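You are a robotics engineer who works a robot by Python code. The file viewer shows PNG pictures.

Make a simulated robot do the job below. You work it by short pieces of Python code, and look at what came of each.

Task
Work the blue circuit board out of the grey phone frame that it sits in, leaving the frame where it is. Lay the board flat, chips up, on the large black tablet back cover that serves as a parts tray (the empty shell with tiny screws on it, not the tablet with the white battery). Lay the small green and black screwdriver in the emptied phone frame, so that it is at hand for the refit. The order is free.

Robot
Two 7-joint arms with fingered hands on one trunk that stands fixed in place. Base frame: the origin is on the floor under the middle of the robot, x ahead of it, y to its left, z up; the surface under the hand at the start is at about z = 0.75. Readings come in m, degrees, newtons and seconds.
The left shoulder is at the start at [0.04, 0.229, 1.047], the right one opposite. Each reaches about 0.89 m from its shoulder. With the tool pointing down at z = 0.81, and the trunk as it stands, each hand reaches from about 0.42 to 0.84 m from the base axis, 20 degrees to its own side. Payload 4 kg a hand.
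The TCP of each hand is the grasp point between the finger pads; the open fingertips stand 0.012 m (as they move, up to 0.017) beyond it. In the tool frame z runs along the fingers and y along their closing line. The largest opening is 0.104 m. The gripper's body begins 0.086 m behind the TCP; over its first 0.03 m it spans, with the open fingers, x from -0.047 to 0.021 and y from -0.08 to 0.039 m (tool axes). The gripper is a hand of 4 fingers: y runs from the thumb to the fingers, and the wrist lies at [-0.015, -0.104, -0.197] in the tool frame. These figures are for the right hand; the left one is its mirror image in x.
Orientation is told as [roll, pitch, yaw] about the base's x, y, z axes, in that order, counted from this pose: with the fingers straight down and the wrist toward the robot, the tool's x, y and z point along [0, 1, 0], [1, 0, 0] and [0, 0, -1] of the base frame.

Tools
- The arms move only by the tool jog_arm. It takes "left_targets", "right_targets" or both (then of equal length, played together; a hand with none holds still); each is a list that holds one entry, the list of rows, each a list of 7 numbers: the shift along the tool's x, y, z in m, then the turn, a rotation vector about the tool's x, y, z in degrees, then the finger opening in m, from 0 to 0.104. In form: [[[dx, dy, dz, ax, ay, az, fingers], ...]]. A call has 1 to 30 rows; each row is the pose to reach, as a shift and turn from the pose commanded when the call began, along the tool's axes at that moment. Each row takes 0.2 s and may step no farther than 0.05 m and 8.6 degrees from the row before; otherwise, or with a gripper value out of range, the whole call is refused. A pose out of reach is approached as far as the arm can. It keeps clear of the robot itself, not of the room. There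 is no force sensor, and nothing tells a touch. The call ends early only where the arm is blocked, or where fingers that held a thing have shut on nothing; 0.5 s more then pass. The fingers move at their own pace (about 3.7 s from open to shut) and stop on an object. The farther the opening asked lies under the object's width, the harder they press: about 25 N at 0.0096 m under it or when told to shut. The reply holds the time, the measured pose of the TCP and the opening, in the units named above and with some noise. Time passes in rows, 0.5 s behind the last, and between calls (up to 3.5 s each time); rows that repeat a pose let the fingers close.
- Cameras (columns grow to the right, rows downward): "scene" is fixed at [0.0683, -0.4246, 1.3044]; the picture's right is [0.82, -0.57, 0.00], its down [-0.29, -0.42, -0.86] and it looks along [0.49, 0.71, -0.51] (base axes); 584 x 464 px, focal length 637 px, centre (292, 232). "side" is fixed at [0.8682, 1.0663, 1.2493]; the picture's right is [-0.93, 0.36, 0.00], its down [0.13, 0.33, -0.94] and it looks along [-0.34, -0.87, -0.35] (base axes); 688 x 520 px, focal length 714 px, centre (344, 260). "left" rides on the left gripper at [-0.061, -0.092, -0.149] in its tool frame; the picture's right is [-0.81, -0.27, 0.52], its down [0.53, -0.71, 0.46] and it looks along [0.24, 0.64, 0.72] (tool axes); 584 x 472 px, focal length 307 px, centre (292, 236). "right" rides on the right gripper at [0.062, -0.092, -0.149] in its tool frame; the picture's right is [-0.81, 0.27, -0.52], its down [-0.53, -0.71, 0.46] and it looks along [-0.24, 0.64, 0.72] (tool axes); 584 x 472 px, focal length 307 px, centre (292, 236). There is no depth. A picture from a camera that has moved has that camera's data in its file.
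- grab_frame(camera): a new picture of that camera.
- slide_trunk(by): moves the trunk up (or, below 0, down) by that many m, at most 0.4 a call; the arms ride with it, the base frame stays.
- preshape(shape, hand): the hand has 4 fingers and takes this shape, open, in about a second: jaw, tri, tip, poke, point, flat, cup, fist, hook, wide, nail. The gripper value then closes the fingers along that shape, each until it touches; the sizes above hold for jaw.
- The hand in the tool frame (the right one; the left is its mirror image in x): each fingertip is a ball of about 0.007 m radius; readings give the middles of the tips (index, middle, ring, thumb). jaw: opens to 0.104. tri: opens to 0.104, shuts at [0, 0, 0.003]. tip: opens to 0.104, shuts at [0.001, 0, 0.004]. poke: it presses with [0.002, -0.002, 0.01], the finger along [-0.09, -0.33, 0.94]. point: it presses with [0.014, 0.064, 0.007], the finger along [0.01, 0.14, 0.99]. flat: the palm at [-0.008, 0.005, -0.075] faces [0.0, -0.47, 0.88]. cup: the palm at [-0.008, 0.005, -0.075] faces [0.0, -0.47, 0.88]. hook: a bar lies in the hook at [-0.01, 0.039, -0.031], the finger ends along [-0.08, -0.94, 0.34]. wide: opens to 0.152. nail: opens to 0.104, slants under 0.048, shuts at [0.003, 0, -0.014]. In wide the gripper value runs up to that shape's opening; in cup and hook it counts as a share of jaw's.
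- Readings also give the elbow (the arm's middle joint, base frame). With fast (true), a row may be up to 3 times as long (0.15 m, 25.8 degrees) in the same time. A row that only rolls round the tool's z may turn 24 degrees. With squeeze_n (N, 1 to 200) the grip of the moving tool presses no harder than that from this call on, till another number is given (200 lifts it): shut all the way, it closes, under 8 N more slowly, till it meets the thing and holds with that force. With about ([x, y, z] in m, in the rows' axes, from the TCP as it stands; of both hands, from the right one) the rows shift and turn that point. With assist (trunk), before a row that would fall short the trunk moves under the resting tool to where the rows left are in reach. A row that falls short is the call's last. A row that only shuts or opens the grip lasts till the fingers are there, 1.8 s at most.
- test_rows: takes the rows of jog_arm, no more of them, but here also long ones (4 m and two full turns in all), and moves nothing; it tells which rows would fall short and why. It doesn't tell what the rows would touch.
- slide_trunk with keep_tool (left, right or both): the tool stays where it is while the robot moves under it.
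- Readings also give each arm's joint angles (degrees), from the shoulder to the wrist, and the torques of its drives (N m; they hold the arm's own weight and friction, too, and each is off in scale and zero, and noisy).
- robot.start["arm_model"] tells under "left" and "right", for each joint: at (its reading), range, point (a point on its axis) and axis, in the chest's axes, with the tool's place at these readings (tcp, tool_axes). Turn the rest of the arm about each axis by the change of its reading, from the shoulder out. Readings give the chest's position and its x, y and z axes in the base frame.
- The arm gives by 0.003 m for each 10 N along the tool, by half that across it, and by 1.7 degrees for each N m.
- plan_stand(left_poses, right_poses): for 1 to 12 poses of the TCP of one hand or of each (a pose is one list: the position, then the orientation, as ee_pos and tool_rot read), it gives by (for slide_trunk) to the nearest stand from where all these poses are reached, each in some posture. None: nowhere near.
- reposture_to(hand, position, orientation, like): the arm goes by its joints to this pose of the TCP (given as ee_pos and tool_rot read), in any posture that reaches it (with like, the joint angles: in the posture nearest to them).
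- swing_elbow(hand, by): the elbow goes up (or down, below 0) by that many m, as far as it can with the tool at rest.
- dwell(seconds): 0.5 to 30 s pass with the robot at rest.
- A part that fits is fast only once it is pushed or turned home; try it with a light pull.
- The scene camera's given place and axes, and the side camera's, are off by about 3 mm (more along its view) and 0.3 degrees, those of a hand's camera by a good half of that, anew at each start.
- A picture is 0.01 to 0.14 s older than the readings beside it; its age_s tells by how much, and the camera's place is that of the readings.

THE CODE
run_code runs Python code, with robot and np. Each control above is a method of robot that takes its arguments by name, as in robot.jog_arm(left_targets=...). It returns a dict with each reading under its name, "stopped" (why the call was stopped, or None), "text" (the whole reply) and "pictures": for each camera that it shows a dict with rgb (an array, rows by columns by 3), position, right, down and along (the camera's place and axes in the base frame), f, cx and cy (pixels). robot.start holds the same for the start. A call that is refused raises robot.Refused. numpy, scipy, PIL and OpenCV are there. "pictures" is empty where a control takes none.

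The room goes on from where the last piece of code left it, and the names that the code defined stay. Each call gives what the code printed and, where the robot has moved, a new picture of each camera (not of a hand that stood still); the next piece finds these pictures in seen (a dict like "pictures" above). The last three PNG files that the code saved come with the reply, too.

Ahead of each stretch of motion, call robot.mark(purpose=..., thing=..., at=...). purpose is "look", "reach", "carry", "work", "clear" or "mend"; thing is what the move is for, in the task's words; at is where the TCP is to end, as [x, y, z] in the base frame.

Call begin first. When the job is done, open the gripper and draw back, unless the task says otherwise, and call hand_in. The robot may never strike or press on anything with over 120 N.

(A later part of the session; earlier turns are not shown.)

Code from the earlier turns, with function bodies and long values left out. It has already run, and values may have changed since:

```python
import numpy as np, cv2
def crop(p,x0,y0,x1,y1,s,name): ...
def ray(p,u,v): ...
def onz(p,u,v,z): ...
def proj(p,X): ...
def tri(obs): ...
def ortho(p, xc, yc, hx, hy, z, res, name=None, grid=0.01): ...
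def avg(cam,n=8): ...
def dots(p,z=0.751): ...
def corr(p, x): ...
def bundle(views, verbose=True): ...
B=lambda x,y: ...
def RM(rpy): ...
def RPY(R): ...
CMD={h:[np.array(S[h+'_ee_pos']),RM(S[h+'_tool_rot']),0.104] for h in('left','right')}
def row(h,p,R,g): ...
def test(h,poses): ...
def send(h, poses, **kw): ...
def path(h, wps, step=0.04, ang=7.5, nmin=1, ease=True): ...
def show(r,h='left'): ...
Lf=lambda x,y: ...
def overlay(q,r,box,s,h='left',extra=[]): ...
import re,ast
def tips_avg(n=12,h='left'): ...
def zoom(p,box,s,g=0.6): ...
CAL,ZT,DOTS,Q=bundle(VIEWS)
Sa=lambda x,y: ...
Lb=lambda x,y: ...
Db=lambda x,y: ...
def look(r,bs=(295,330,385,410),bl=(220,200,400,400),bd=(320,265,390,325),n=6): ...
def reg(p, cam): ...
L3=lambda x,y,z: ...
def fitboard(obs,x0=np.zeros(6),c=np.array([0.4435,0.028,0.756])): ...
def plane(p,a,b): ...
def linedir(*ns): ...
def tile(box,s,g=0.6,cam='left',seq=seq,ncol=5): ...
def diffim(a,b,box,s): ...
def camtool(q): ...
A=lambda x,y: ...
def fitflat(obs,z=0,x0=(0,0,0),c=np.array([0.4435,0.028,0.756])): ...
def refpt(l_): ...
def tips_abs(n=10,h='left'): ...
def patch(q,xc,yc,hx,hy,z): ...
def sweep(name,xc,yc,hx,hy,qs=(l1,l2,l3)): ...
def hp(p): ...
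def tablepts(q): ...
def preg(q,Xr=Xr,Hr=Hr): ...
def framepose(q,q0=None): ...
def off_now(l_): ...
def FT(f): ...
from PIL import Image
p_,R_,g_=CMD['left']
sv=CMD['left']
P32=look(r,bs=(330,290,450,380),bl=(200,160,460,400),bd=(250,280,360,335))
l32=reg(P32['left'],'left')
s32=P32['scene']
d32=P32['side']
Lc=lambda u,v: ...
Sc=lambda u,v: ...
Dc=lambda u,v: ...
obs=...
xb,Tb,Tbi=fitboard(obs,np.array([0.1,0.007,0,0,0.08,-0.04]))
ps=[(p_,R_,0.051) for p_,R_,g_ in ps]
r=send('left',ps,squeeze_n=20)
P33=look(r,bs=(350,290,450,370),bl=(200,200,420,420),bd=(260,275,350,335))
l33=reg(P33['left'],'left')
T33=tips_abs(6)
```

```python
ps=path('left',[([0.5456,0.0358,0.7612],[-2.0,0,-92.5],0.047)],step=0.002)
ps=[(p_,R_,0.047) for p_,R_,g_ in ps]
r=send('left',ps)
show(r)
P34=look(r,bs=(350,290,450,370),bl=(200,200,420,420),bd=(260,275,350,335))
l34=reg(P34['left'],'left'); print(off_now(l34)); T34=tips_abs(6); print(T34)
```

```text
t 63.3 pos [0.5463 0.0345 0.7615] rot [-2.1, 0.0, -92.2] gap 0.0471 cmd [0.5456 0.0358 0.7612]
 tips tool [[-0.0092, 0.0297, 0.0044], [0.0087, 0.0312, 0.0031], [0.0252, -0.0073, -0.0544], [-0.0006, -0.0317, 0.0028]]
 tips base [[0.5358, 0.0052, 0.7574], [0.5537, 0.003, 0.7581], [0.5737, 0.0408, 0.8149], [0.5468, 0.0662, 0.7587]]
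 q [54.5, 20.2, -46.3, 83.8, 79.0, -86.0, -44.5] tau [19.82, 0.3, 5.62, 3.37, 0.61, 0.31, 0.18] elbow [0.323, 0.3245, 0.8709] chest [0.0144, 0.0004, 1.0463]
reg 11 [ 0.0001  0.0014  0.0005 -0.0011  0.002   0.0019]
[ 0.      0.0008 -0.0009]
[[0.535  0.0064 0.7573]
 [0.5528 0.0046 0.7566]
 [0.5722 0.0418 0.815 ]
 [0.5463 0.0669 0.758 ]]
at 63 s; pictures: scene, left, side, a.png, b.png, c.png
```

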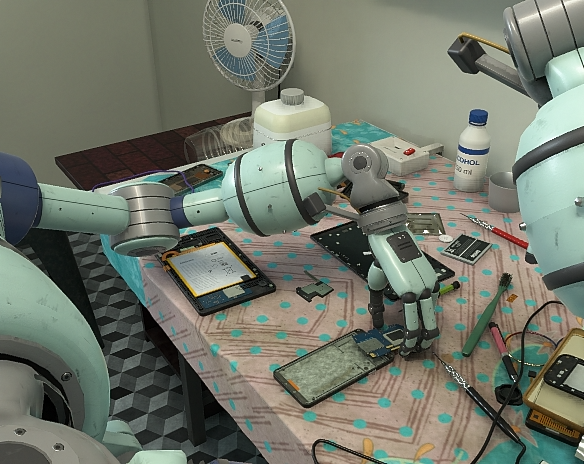

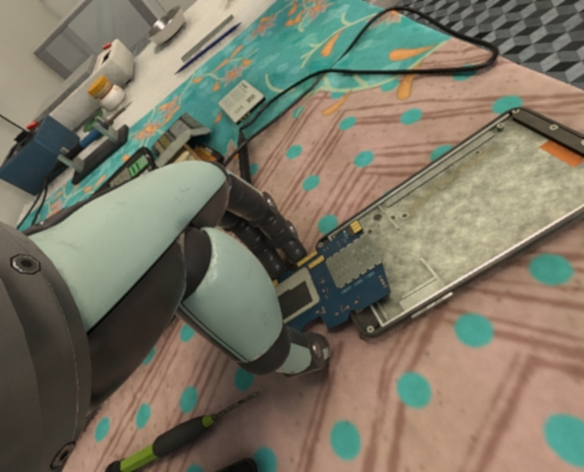

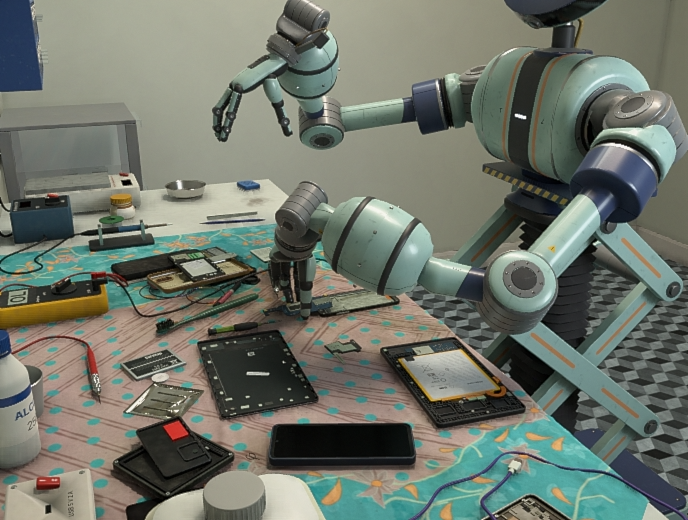

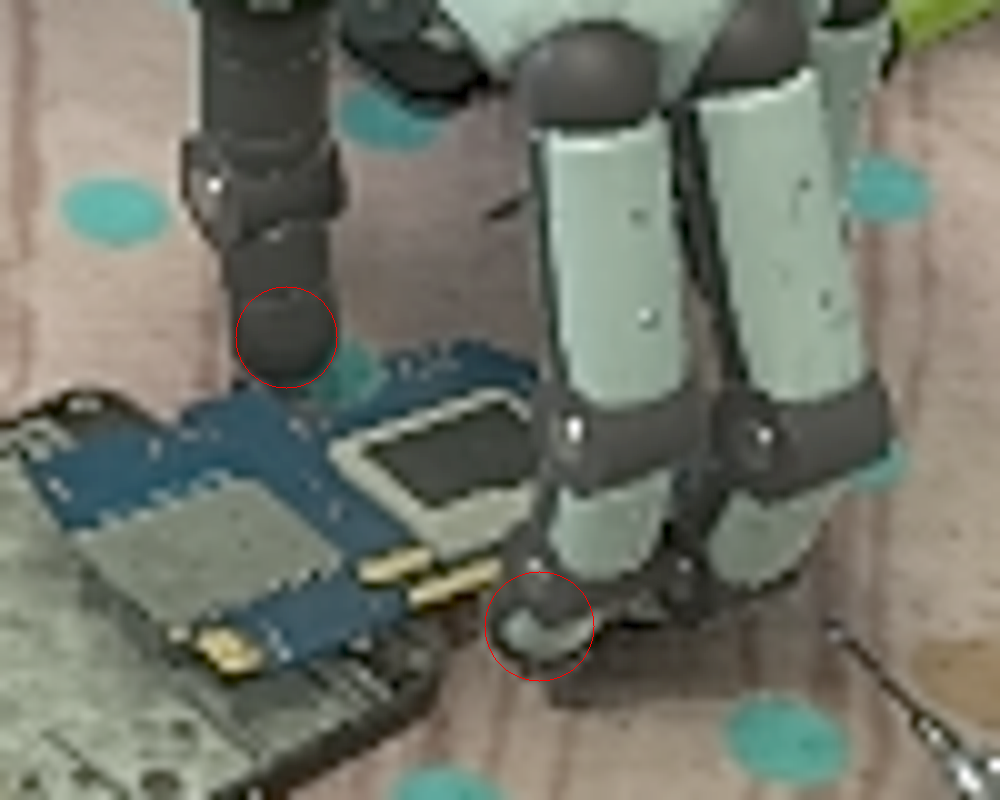

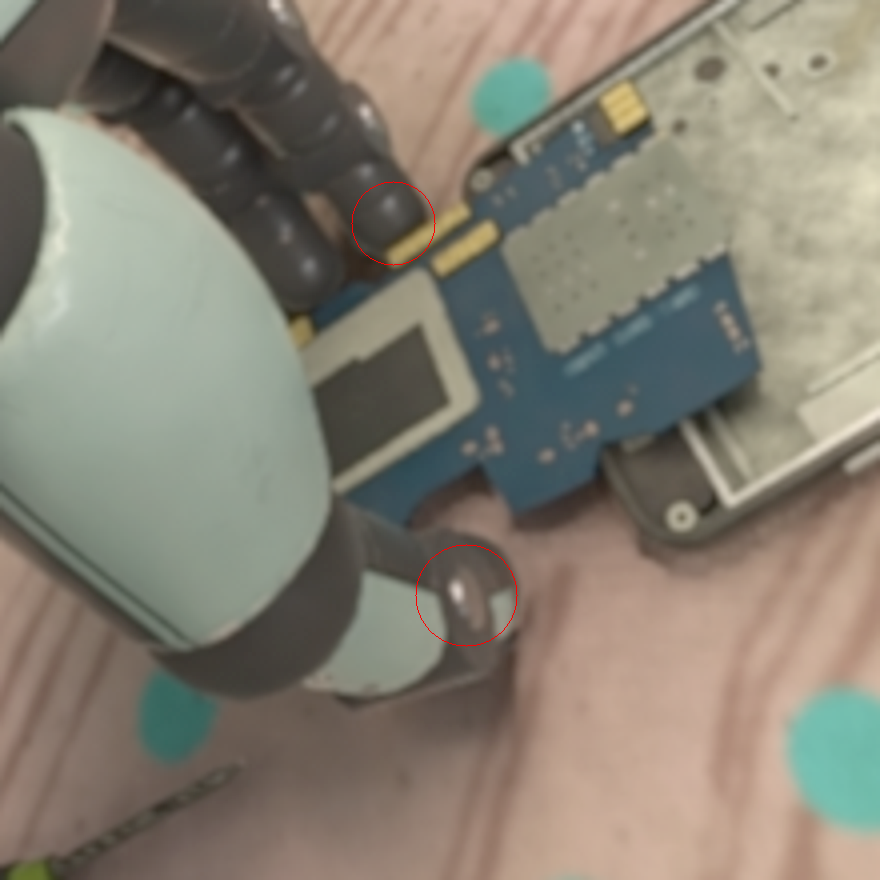

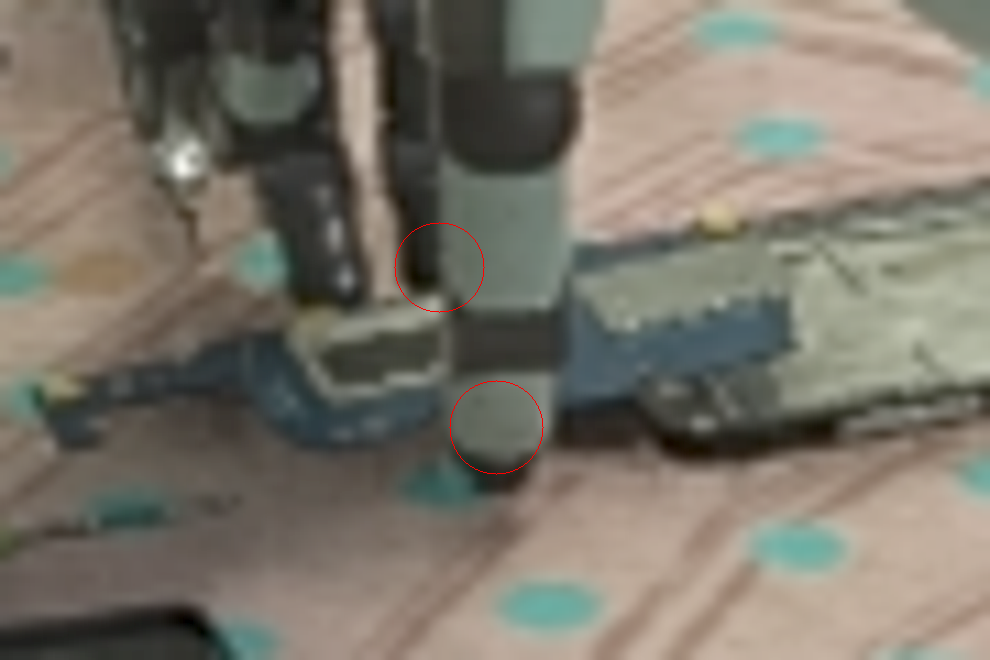

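```python
p_,R_,g_=CMD['left']
r=send('left',[(p_.copy(),R_,0.034)]*2,squeeze_n=7)
show(r)
P35=look(r,bs=(350,290,450,370),bl=(200,200,420,420),bd=(260,275,350,335))
l35=reg(P35['left'],'left'); print(off_now(l35)); print(framepose(P35['scene']))
```

```text
t 64.6 pos [0.5463 0.0348 0.7614] rot [-2.1, 0.1, -92.2] gap 0.0421 cmd [0.5456 0.0358 0.7612]
 tips tool [[-0.0082, 0.0284, 0.0039], [0.0085, 0.0281, 0.0026], [0.0253, -0.0074, -0.0608], [-0.0001, -0.0291, 0.0033]]
 tips base [[0.5369, 0.0067, 0.7578], [0.5536, 0.0064, 0.7584], [0.5741, 0.041, 0.8212], [0.5472, 0.0639, 0.7582]]
 q [54.5, 20.2, -46.3, 83.8, 78.9, -86.0, -44.5] tau [19.3, -0.01, 5.52, 2.86, 0.67, 0.4, 0.16] elbow [0.323, 0.3245, 0.8709] chest [0.0144, 0.0004, 1.0463]
reg 11 [ 0.0001  0.0012  0.0005 -0.0018  0.0021  0.0009]
[ 0.0001  0.0006 -0.0008]
[0.4468 7.8287 1.6701]
at 65 s; pictures: scene, left, side, a.png, b.png, c.png
```

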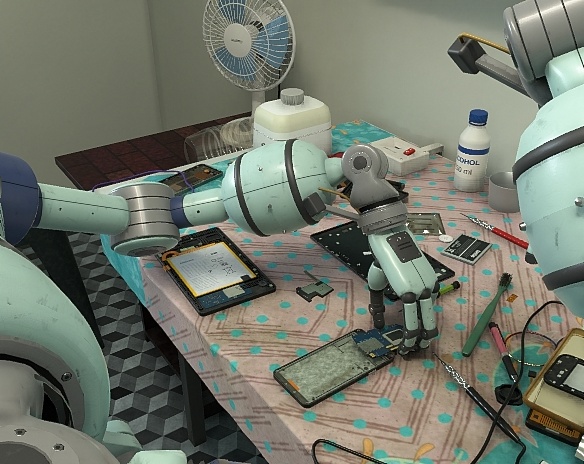

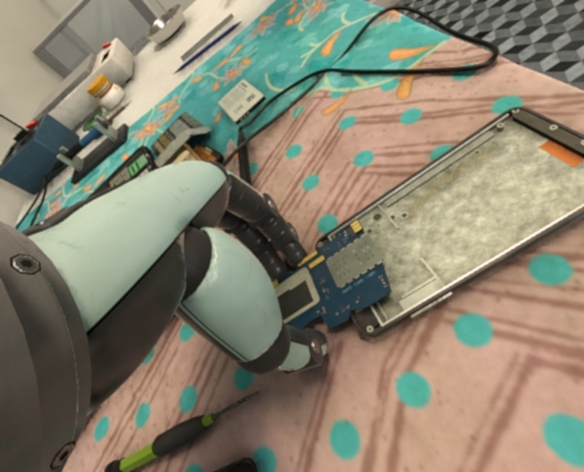

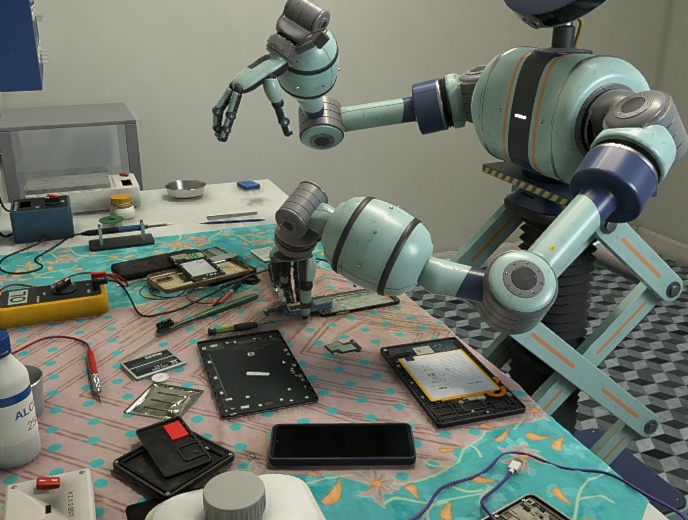

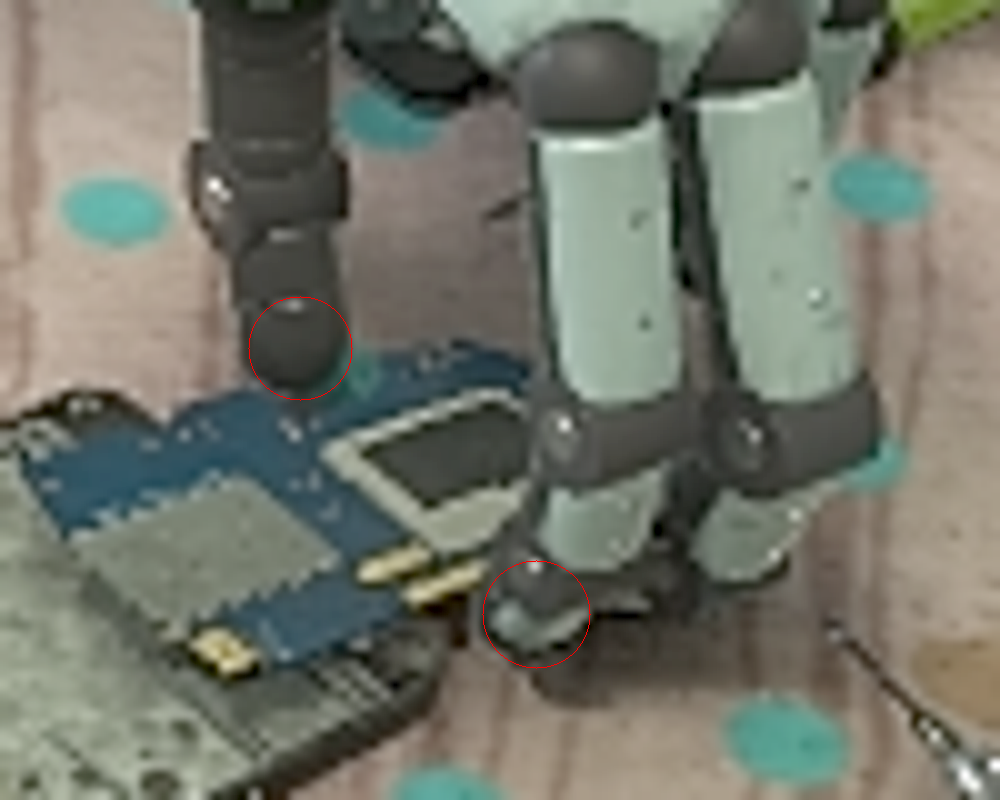

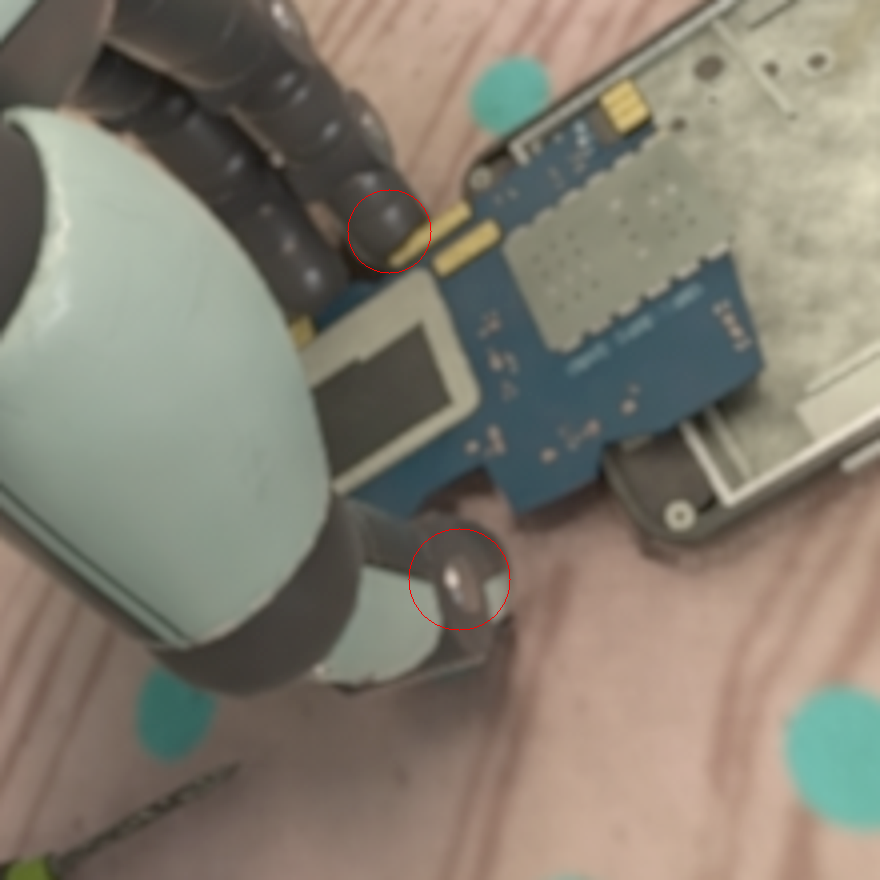

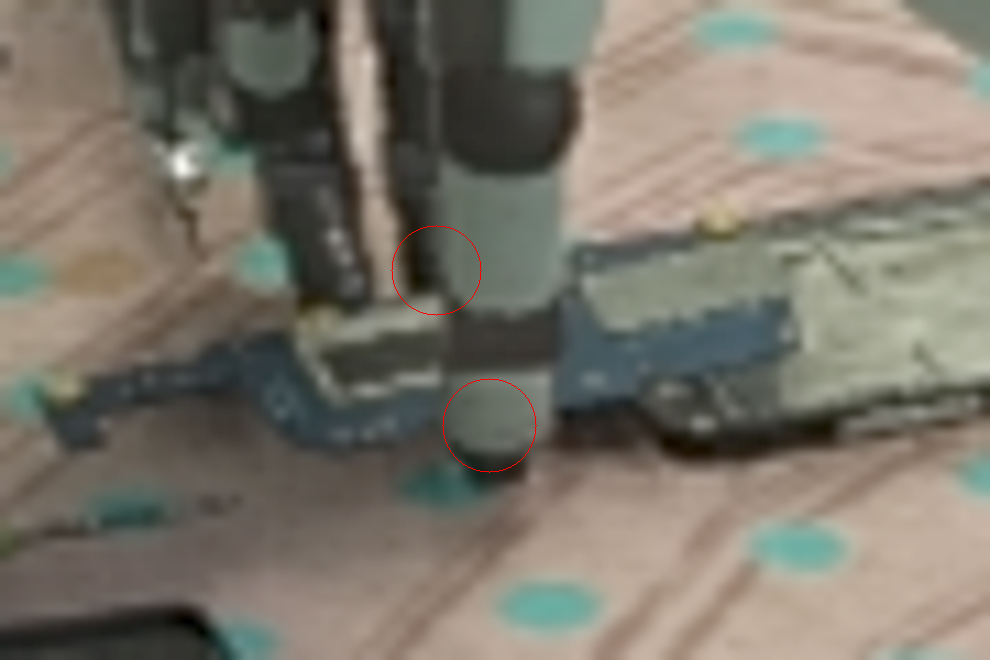

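```python
T35=tips_abs(6); print(T35, (T35-CMD['left'][0])@CMD['left'][1])
l35=reg(corr(avg('left',8),CAL['left']),'left'); s35=corr(avg('scene',10),CAL['scene'])
Image.fromarray(zoom(l35,(260,240,370,380),8,0.7)).save('a.png')
Image.fromarray(zoom(s35,(360,310,420,360),18,0.7)).save('b.png')
ortho(l35,0.545,0.035,0.045,0.045,0.7575,0.0001,'c.png')
```

```text
[[0.536  0.0083 0.7572]
 [0.553  0.0076 0.7576]
 [0.5727 0.0418 0.821 ]
 [0.5462 0.0649 0.758 ]] [[-0.0082  0.0279  0.0043]
 [ 0.0087  0.0279  0.0033]
 [ 0.0247 -0.0072 -0.0607]
 [-0.0006 -0.0291  0.0032]]
reg 11 [ 0.0002  0.0012  0.0005 -0.0017  0.002   0.0009]
at 65 s; pictures: scene, side, a.png, b.png, c.png
```

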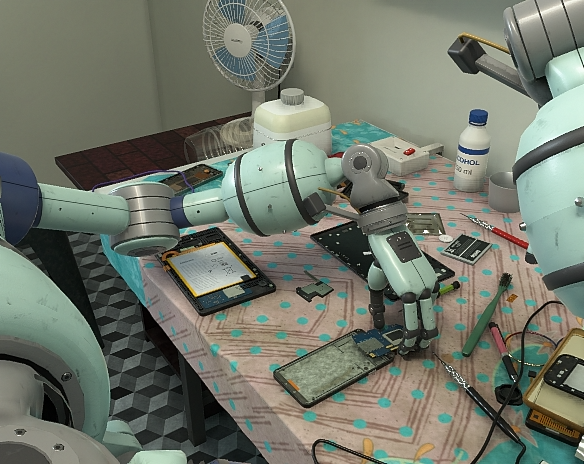

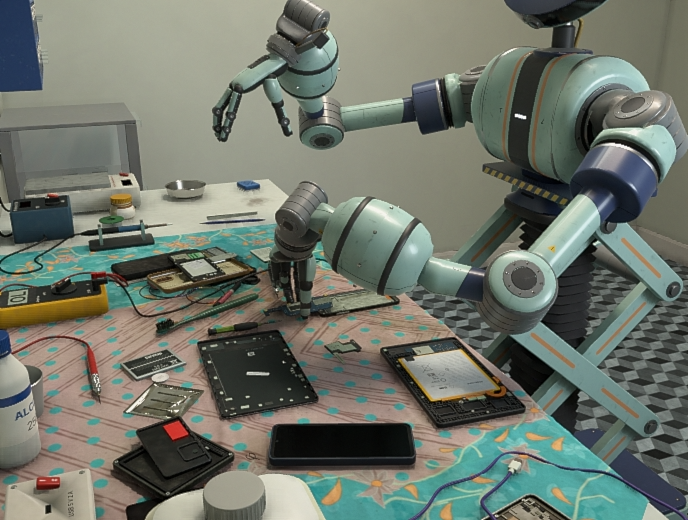

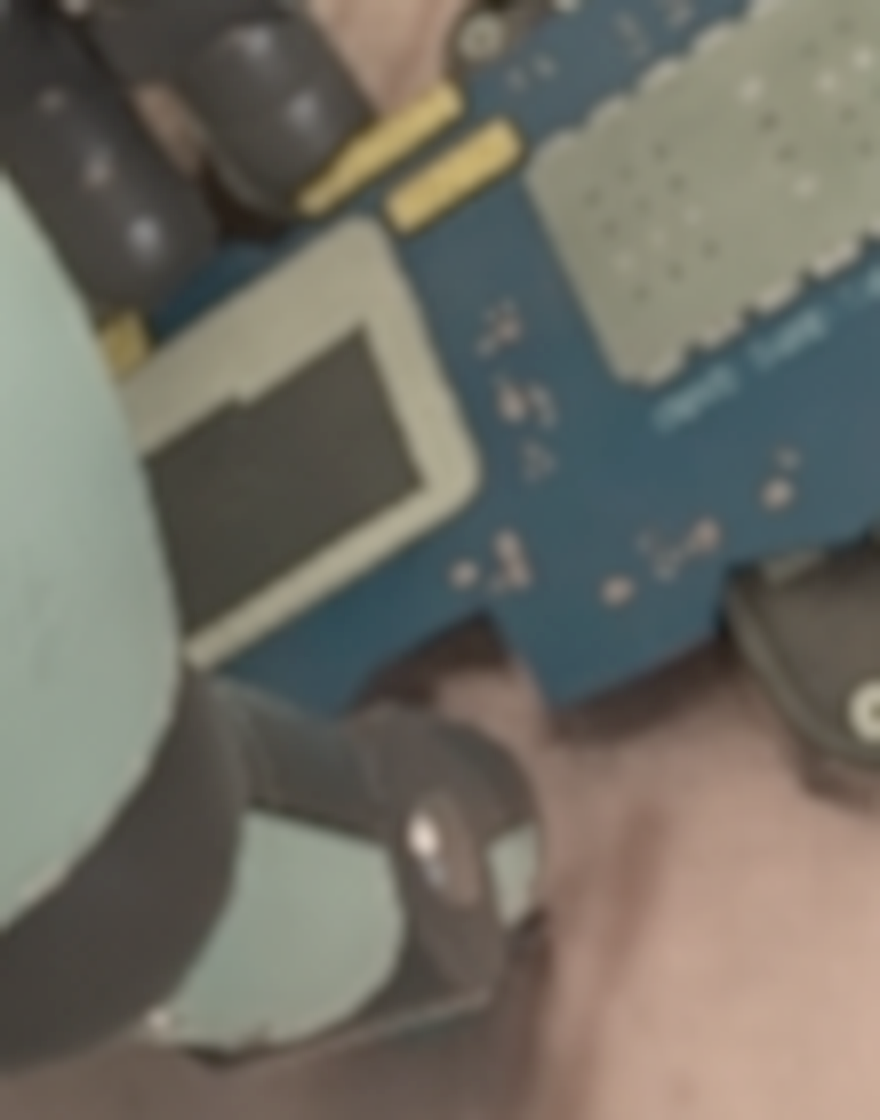

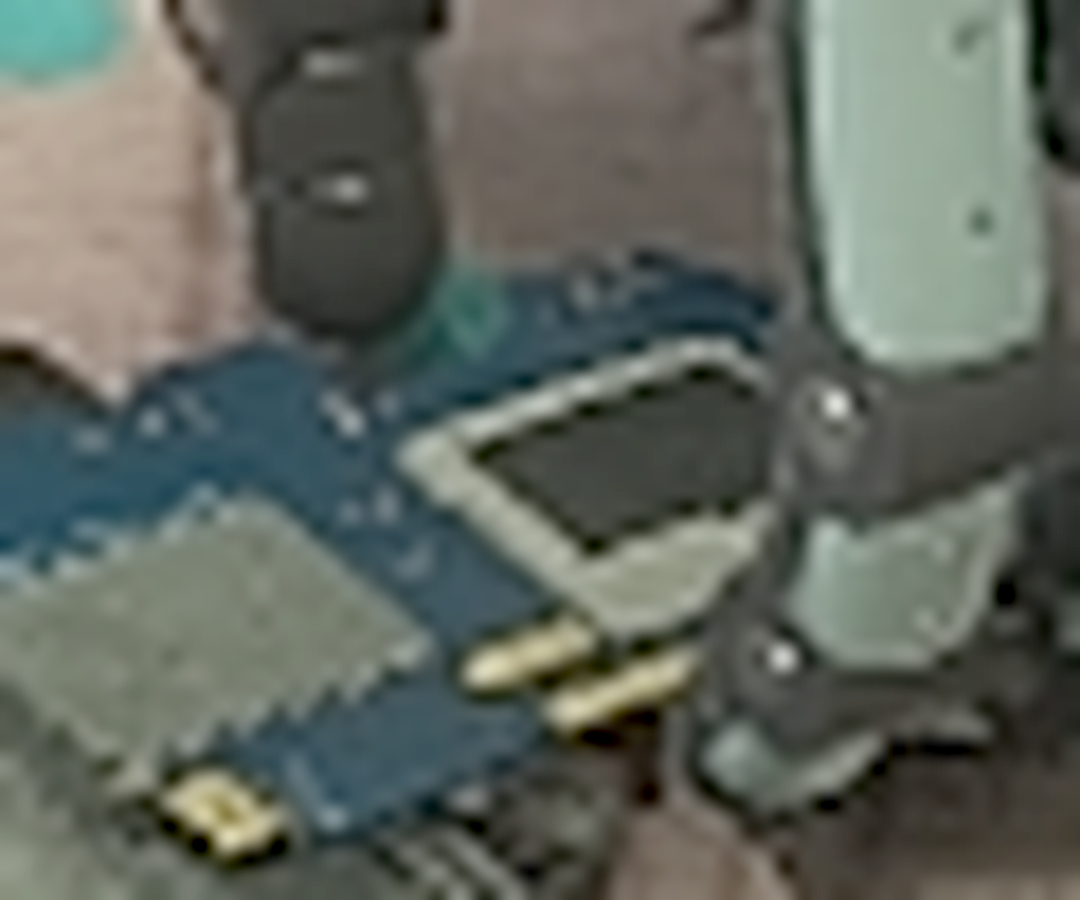

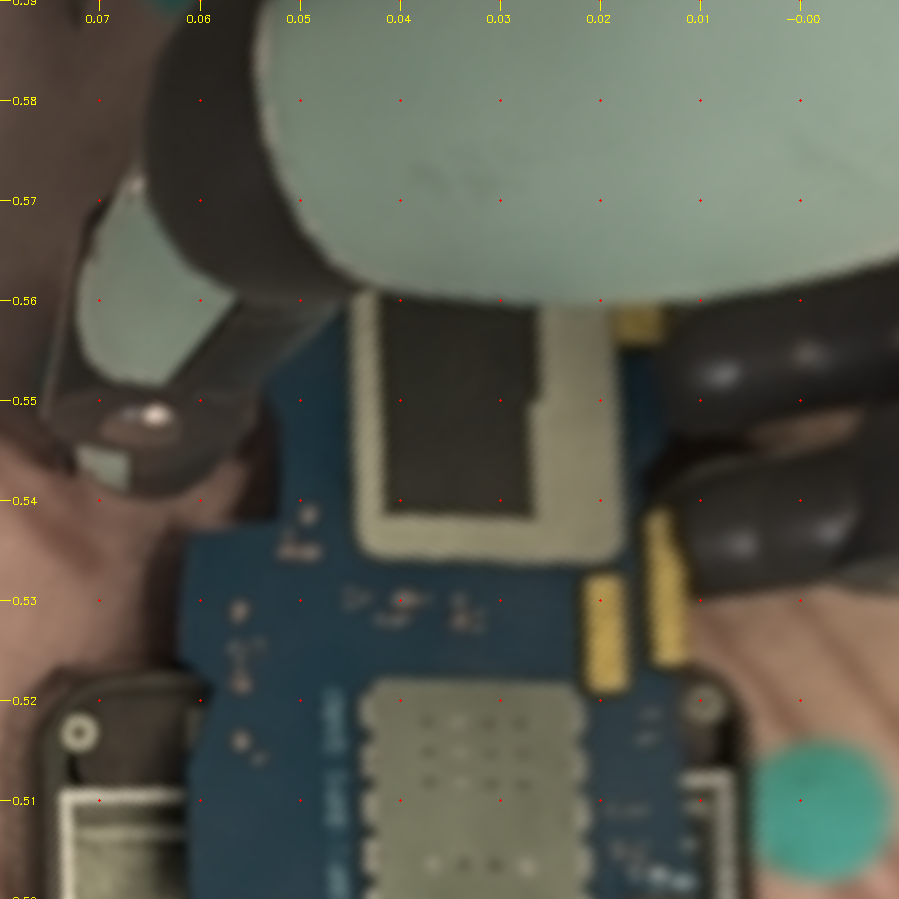

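```python
robot.mark(purpose='carry',thing='blue circuit board',at=[0.668,0.2,0.764])
p_,R_,g_=CMD['left']
ps=[(p_+[0,0,dz],R_,0.034) for dz in [0.001,0.003,0.006,0.010,0.015,0.020]]
r=send('left',ps)
show(r)
P36=look(r,bs=(330,290,450,380),bl=(200,200,420,420),bd=(260,275,350,335))
l36=reg(P36['left'],'left'); print(off_now(l36)); print(framepose(P36['scene']))
```

```text
t 66.3 pos [0.5444 0.0365 0.7804] rot [-2.1, 0.0, -92.2] gap 0.0344 cmd [0.5456 0.0358 0.7812]
 tips tool [[-0.009, 0.0238, 0.0042], [0.0092, 0.0254, 0.0037], [0.0251, -0.005, -0.0635], [-0.0004, -0.0252, 0.0022]]
 tips base [[0.5343, 0.0131, 0.7765], [0.5525, 0.0108, 0.7764], [0.572, 0.0404, 0.8429], [0.5449, 0.0617, 0.7782]]
 q [56.0, 20.2, -45.7, 84.6, 79.8, -87.6, -43.0] tau [19.97, 0.6, 6.93, 3.55, 0.9, 0.45, 0.17] elbow [0.3281, 0.3255, 0.8805] chest [0.0147, 0.0004, 1.0463]
reg 11 [-0.      0.0002  0.0005 -0.0025  0.0017  0.0005]
[-0.0003  0.0003  0.0005]
[0.363  7.9301 1.7391]
at 66 s; pictures: scene, left, side, a.png, b.png, c.png
```

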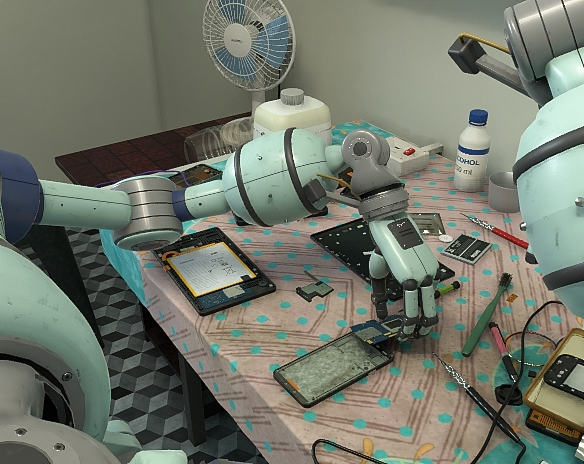

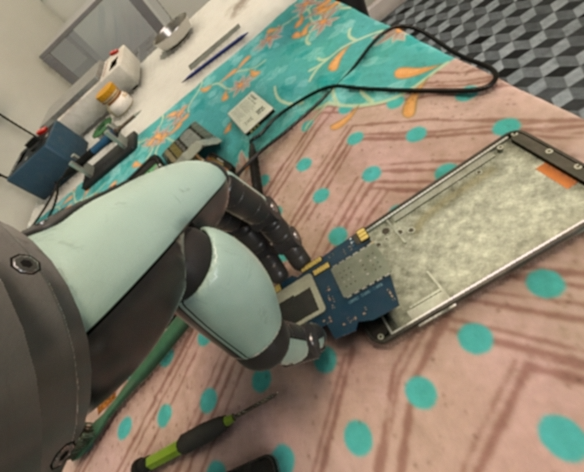

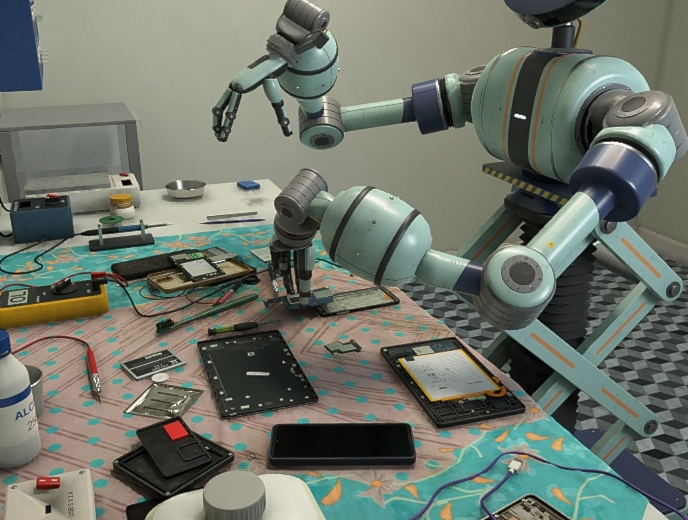

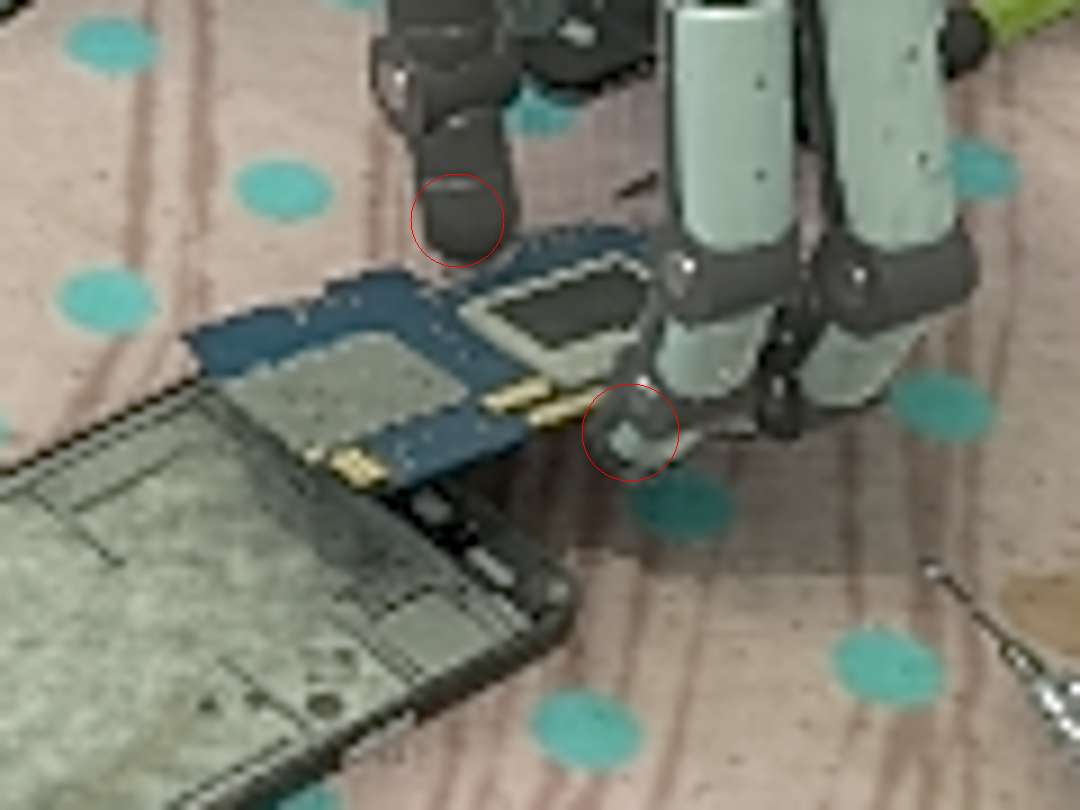

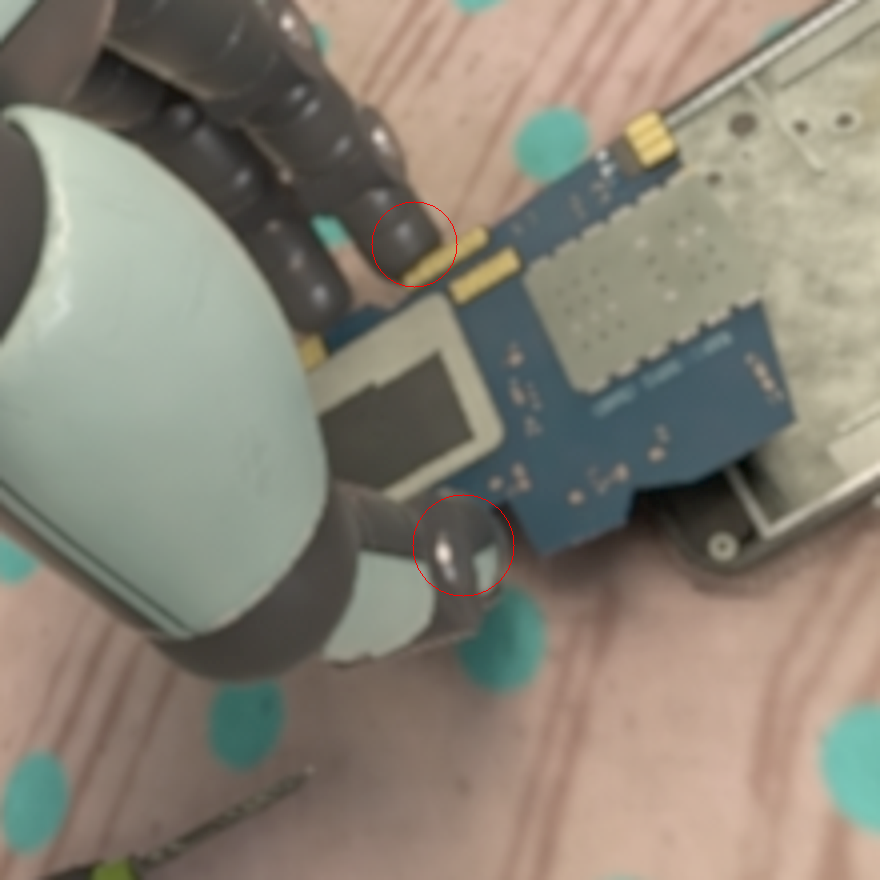

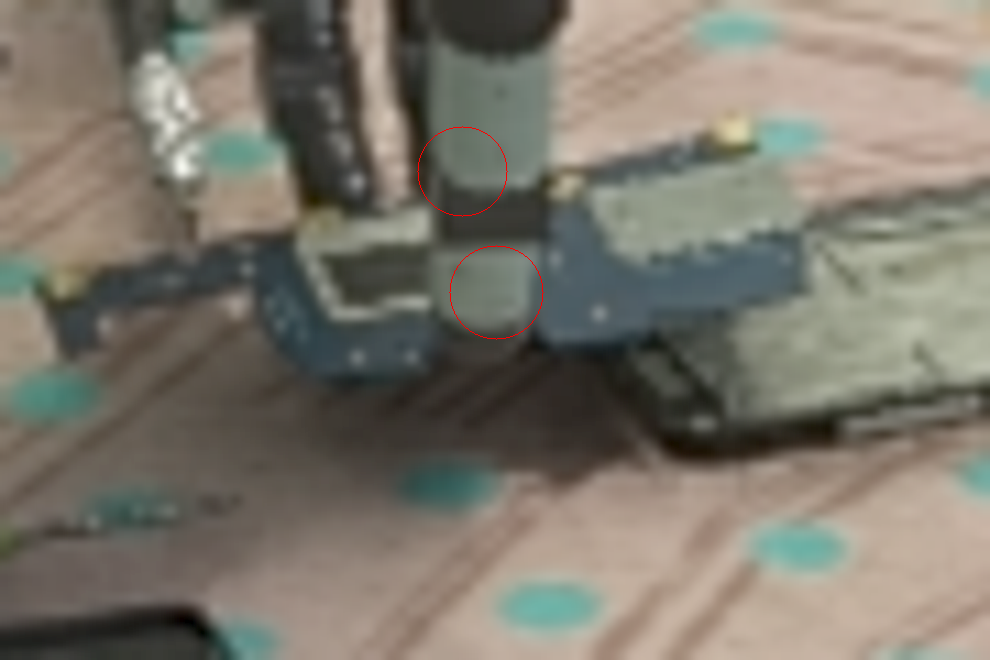

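```python
s36=P36['scene']; d36=P36['side']
Lc=lambda u,v:np.array([200+u/4,200+v/4]); Sc=lambda u,v:np.array([330+u/9,290+v/9]); Dc=lambda u,v:np.array([260+u/11,275+v/11])
obs=[('gold near',l36,Lc(651,138)),('gold long',l36,Lc(446,256)),('gold short',l36,Lc(486,276)),('chip c',l36,Lc(439,353)),('chip c1',l36,Lc(474,436)),('notch corner',l36,Lc(544,555)),('near corner',l36,Lc(795,418)),
('gold near',s36,Sc(358,467)),('gold short',s36,Sc(517,395)),('chip c',s36,Sc(550,349)),('chip c1',s36,Sc(492,316)),('notch corner',s36,Sc(392,268)),('near corner',s36,Sc(182,335)),
('gold near',d36,Dc(733,131)),('gold far',d36,Dc(65,283)),('gold mid',d36,Dc(318,218))]
xb,Tb,Tbi=fitboard(obs,np.array([0.1,0.007,0.02,0,0.08,-0.04]))
for nm,q in [('notch',(0.444,0.0474,0.756)),('R435',(0.435,0.0085,0.756)),('R453',(0.453,0.0085,0.756)),('COM',(0.437,0.029,0.756)),('far',(0.505,0.02,0.756)),('near',(0.391,0.02,0.756)),('lobe',(0.4353,0.0564,0.756))]: print(nm,Tb(q))
T36=tips_abs(6); print(T36); print('tips in board coords',Tbi(T36))
l37=corr(avg('left',8),CAL['left']); s37=corr(avg('scene',10),CAL['scene'])
Image.fromarray(np.hstack([zoom(l36,(270,220,410,360),4,0.7),zoom(l37,(270,220,410,360),4,0.7)])).save('a.png')
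Image.fromarray(zoom(s37,(355,300,415,350),18,0.7)).save('b.png')
```

```text
shift [0.1001 0.0091 0.017 ] rot [-5.6838  5.27   -2.8681] rms 0.4387168072139927
notch [0.5449 0.0564 0.771 ]
R435 [0.5342 0.0182 0.7757]
R453 [0.5521 0.0172 0.7741]
COM [0.5371 0.0385 0.7735]
far [0.6044 0.0258 0.7683]
near [0.491  0.032  0.7785]
lobe [0.5367 0.0658 0.7709]
[[0.535  0.0124 0.7773]
 [0.553  0.0106 0.7766]
 [0.5727 0.0398 0.844 ]
 [0.546  0.0609 0.778 ]]
tips in board coords [[0.4359 0.0026 0.7571]
 [0.454  0.0017 0.7579]
 [0.466  0.0248 0.8294]
 [0.4442 0.0512 0.7635]]
at 66 s; pictures: scene, side, a.png, b.png
```

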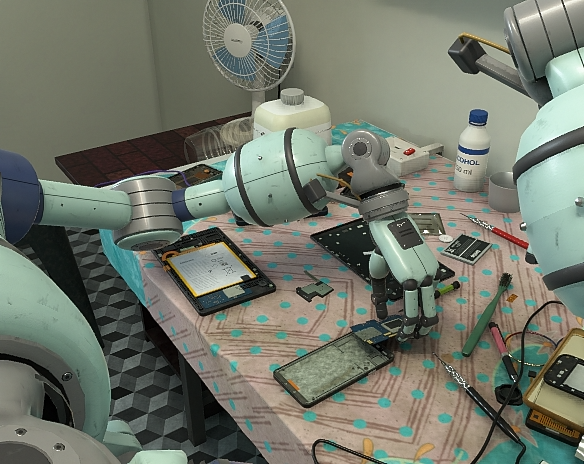

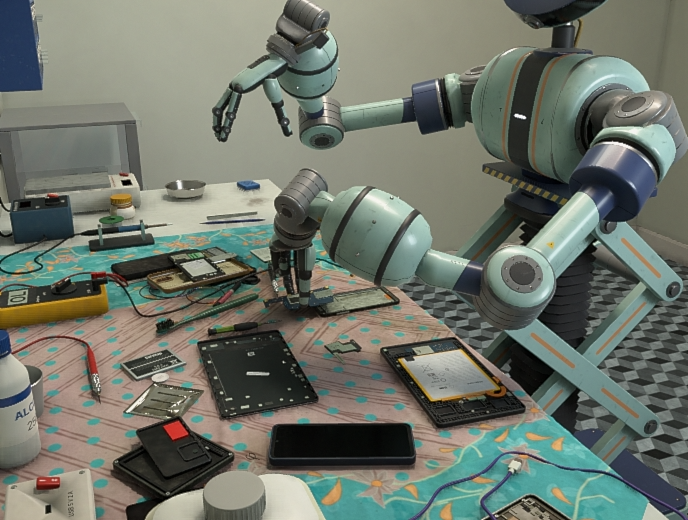

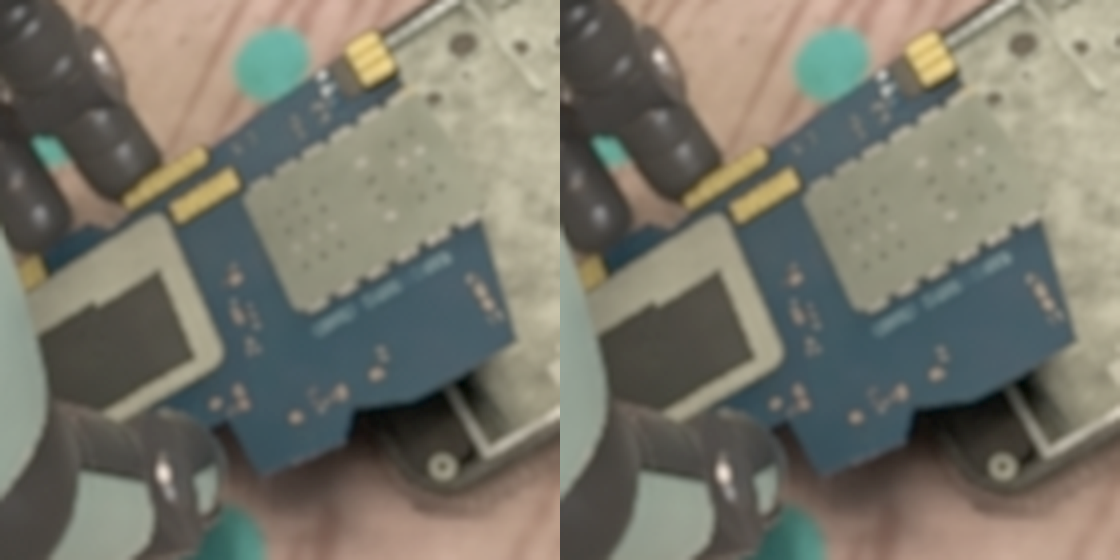

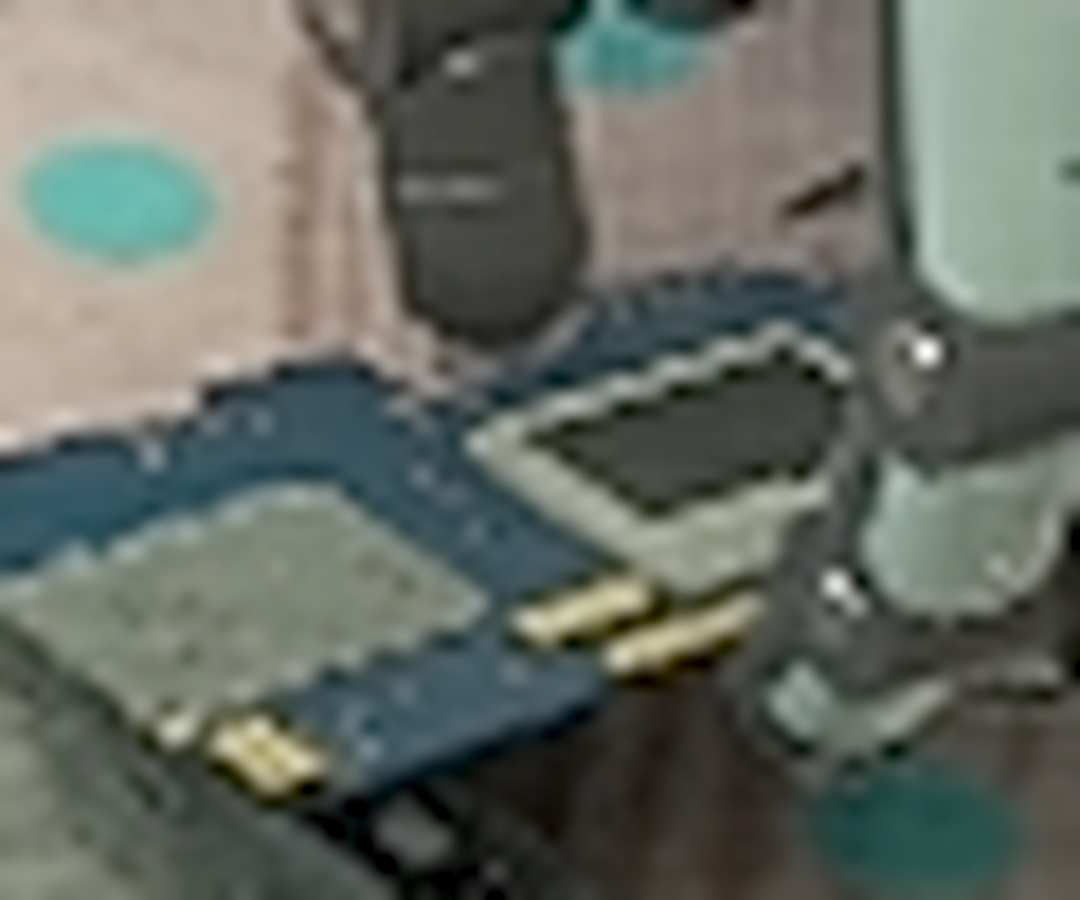

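```python
p_,R_,g_=CMD['left']
ps=[(p_+[0,0,dz],R_,0.024) for dz in [0.0005,0.001,0.002,0.003]]
r=send('left',ps,squeeze_n=4)
show(r)
P37=look(r,bs=(330,290,450,380),bl=(200,200,420,420),bd=(260,275,350,335))
l37=reg(P37['left'],'left'); print(off_now(l37))
```

```text
t 67.4 pos [0.5452 0.0357 0.7839] rot [-2.1, 0.1, -92.2] gap 0.0328 cmd [0.5456 0.0358 0.7842]
 tips tool [[-0.009, 0.0238, 0.0042], [0.0095, 0.0242, 0.0027], [0.0247, -0.0051, -0.0623], [-0.0004, -0.0252, 0.0022]]
 tips base [[0.5351, 0.0123, 0.78], [0.5537, 0.0112, 0.7808], [0.5723, 0.0397, 0.8453], [0.5457, 0.0609, 0.7818]]
 q [56.2, 20.2, -45.6, 84.8, 79.9, -87.8, -42.7] tau [20.36, -0.62, 6.77, 3.91, 0.84, 0.54, 0.16] elbow [0.3256, 0.3269, 0.8828] chest [0.0147, 0.0004, 1.0463]
reg 11 [ 0.0002  0.0002 -0.0001 -0.0013  0.0022  0.0011]
[0.0001 0.0006 0.0007]
at 67 s; pictures: scene, side, a.png, b.png, c.png
```

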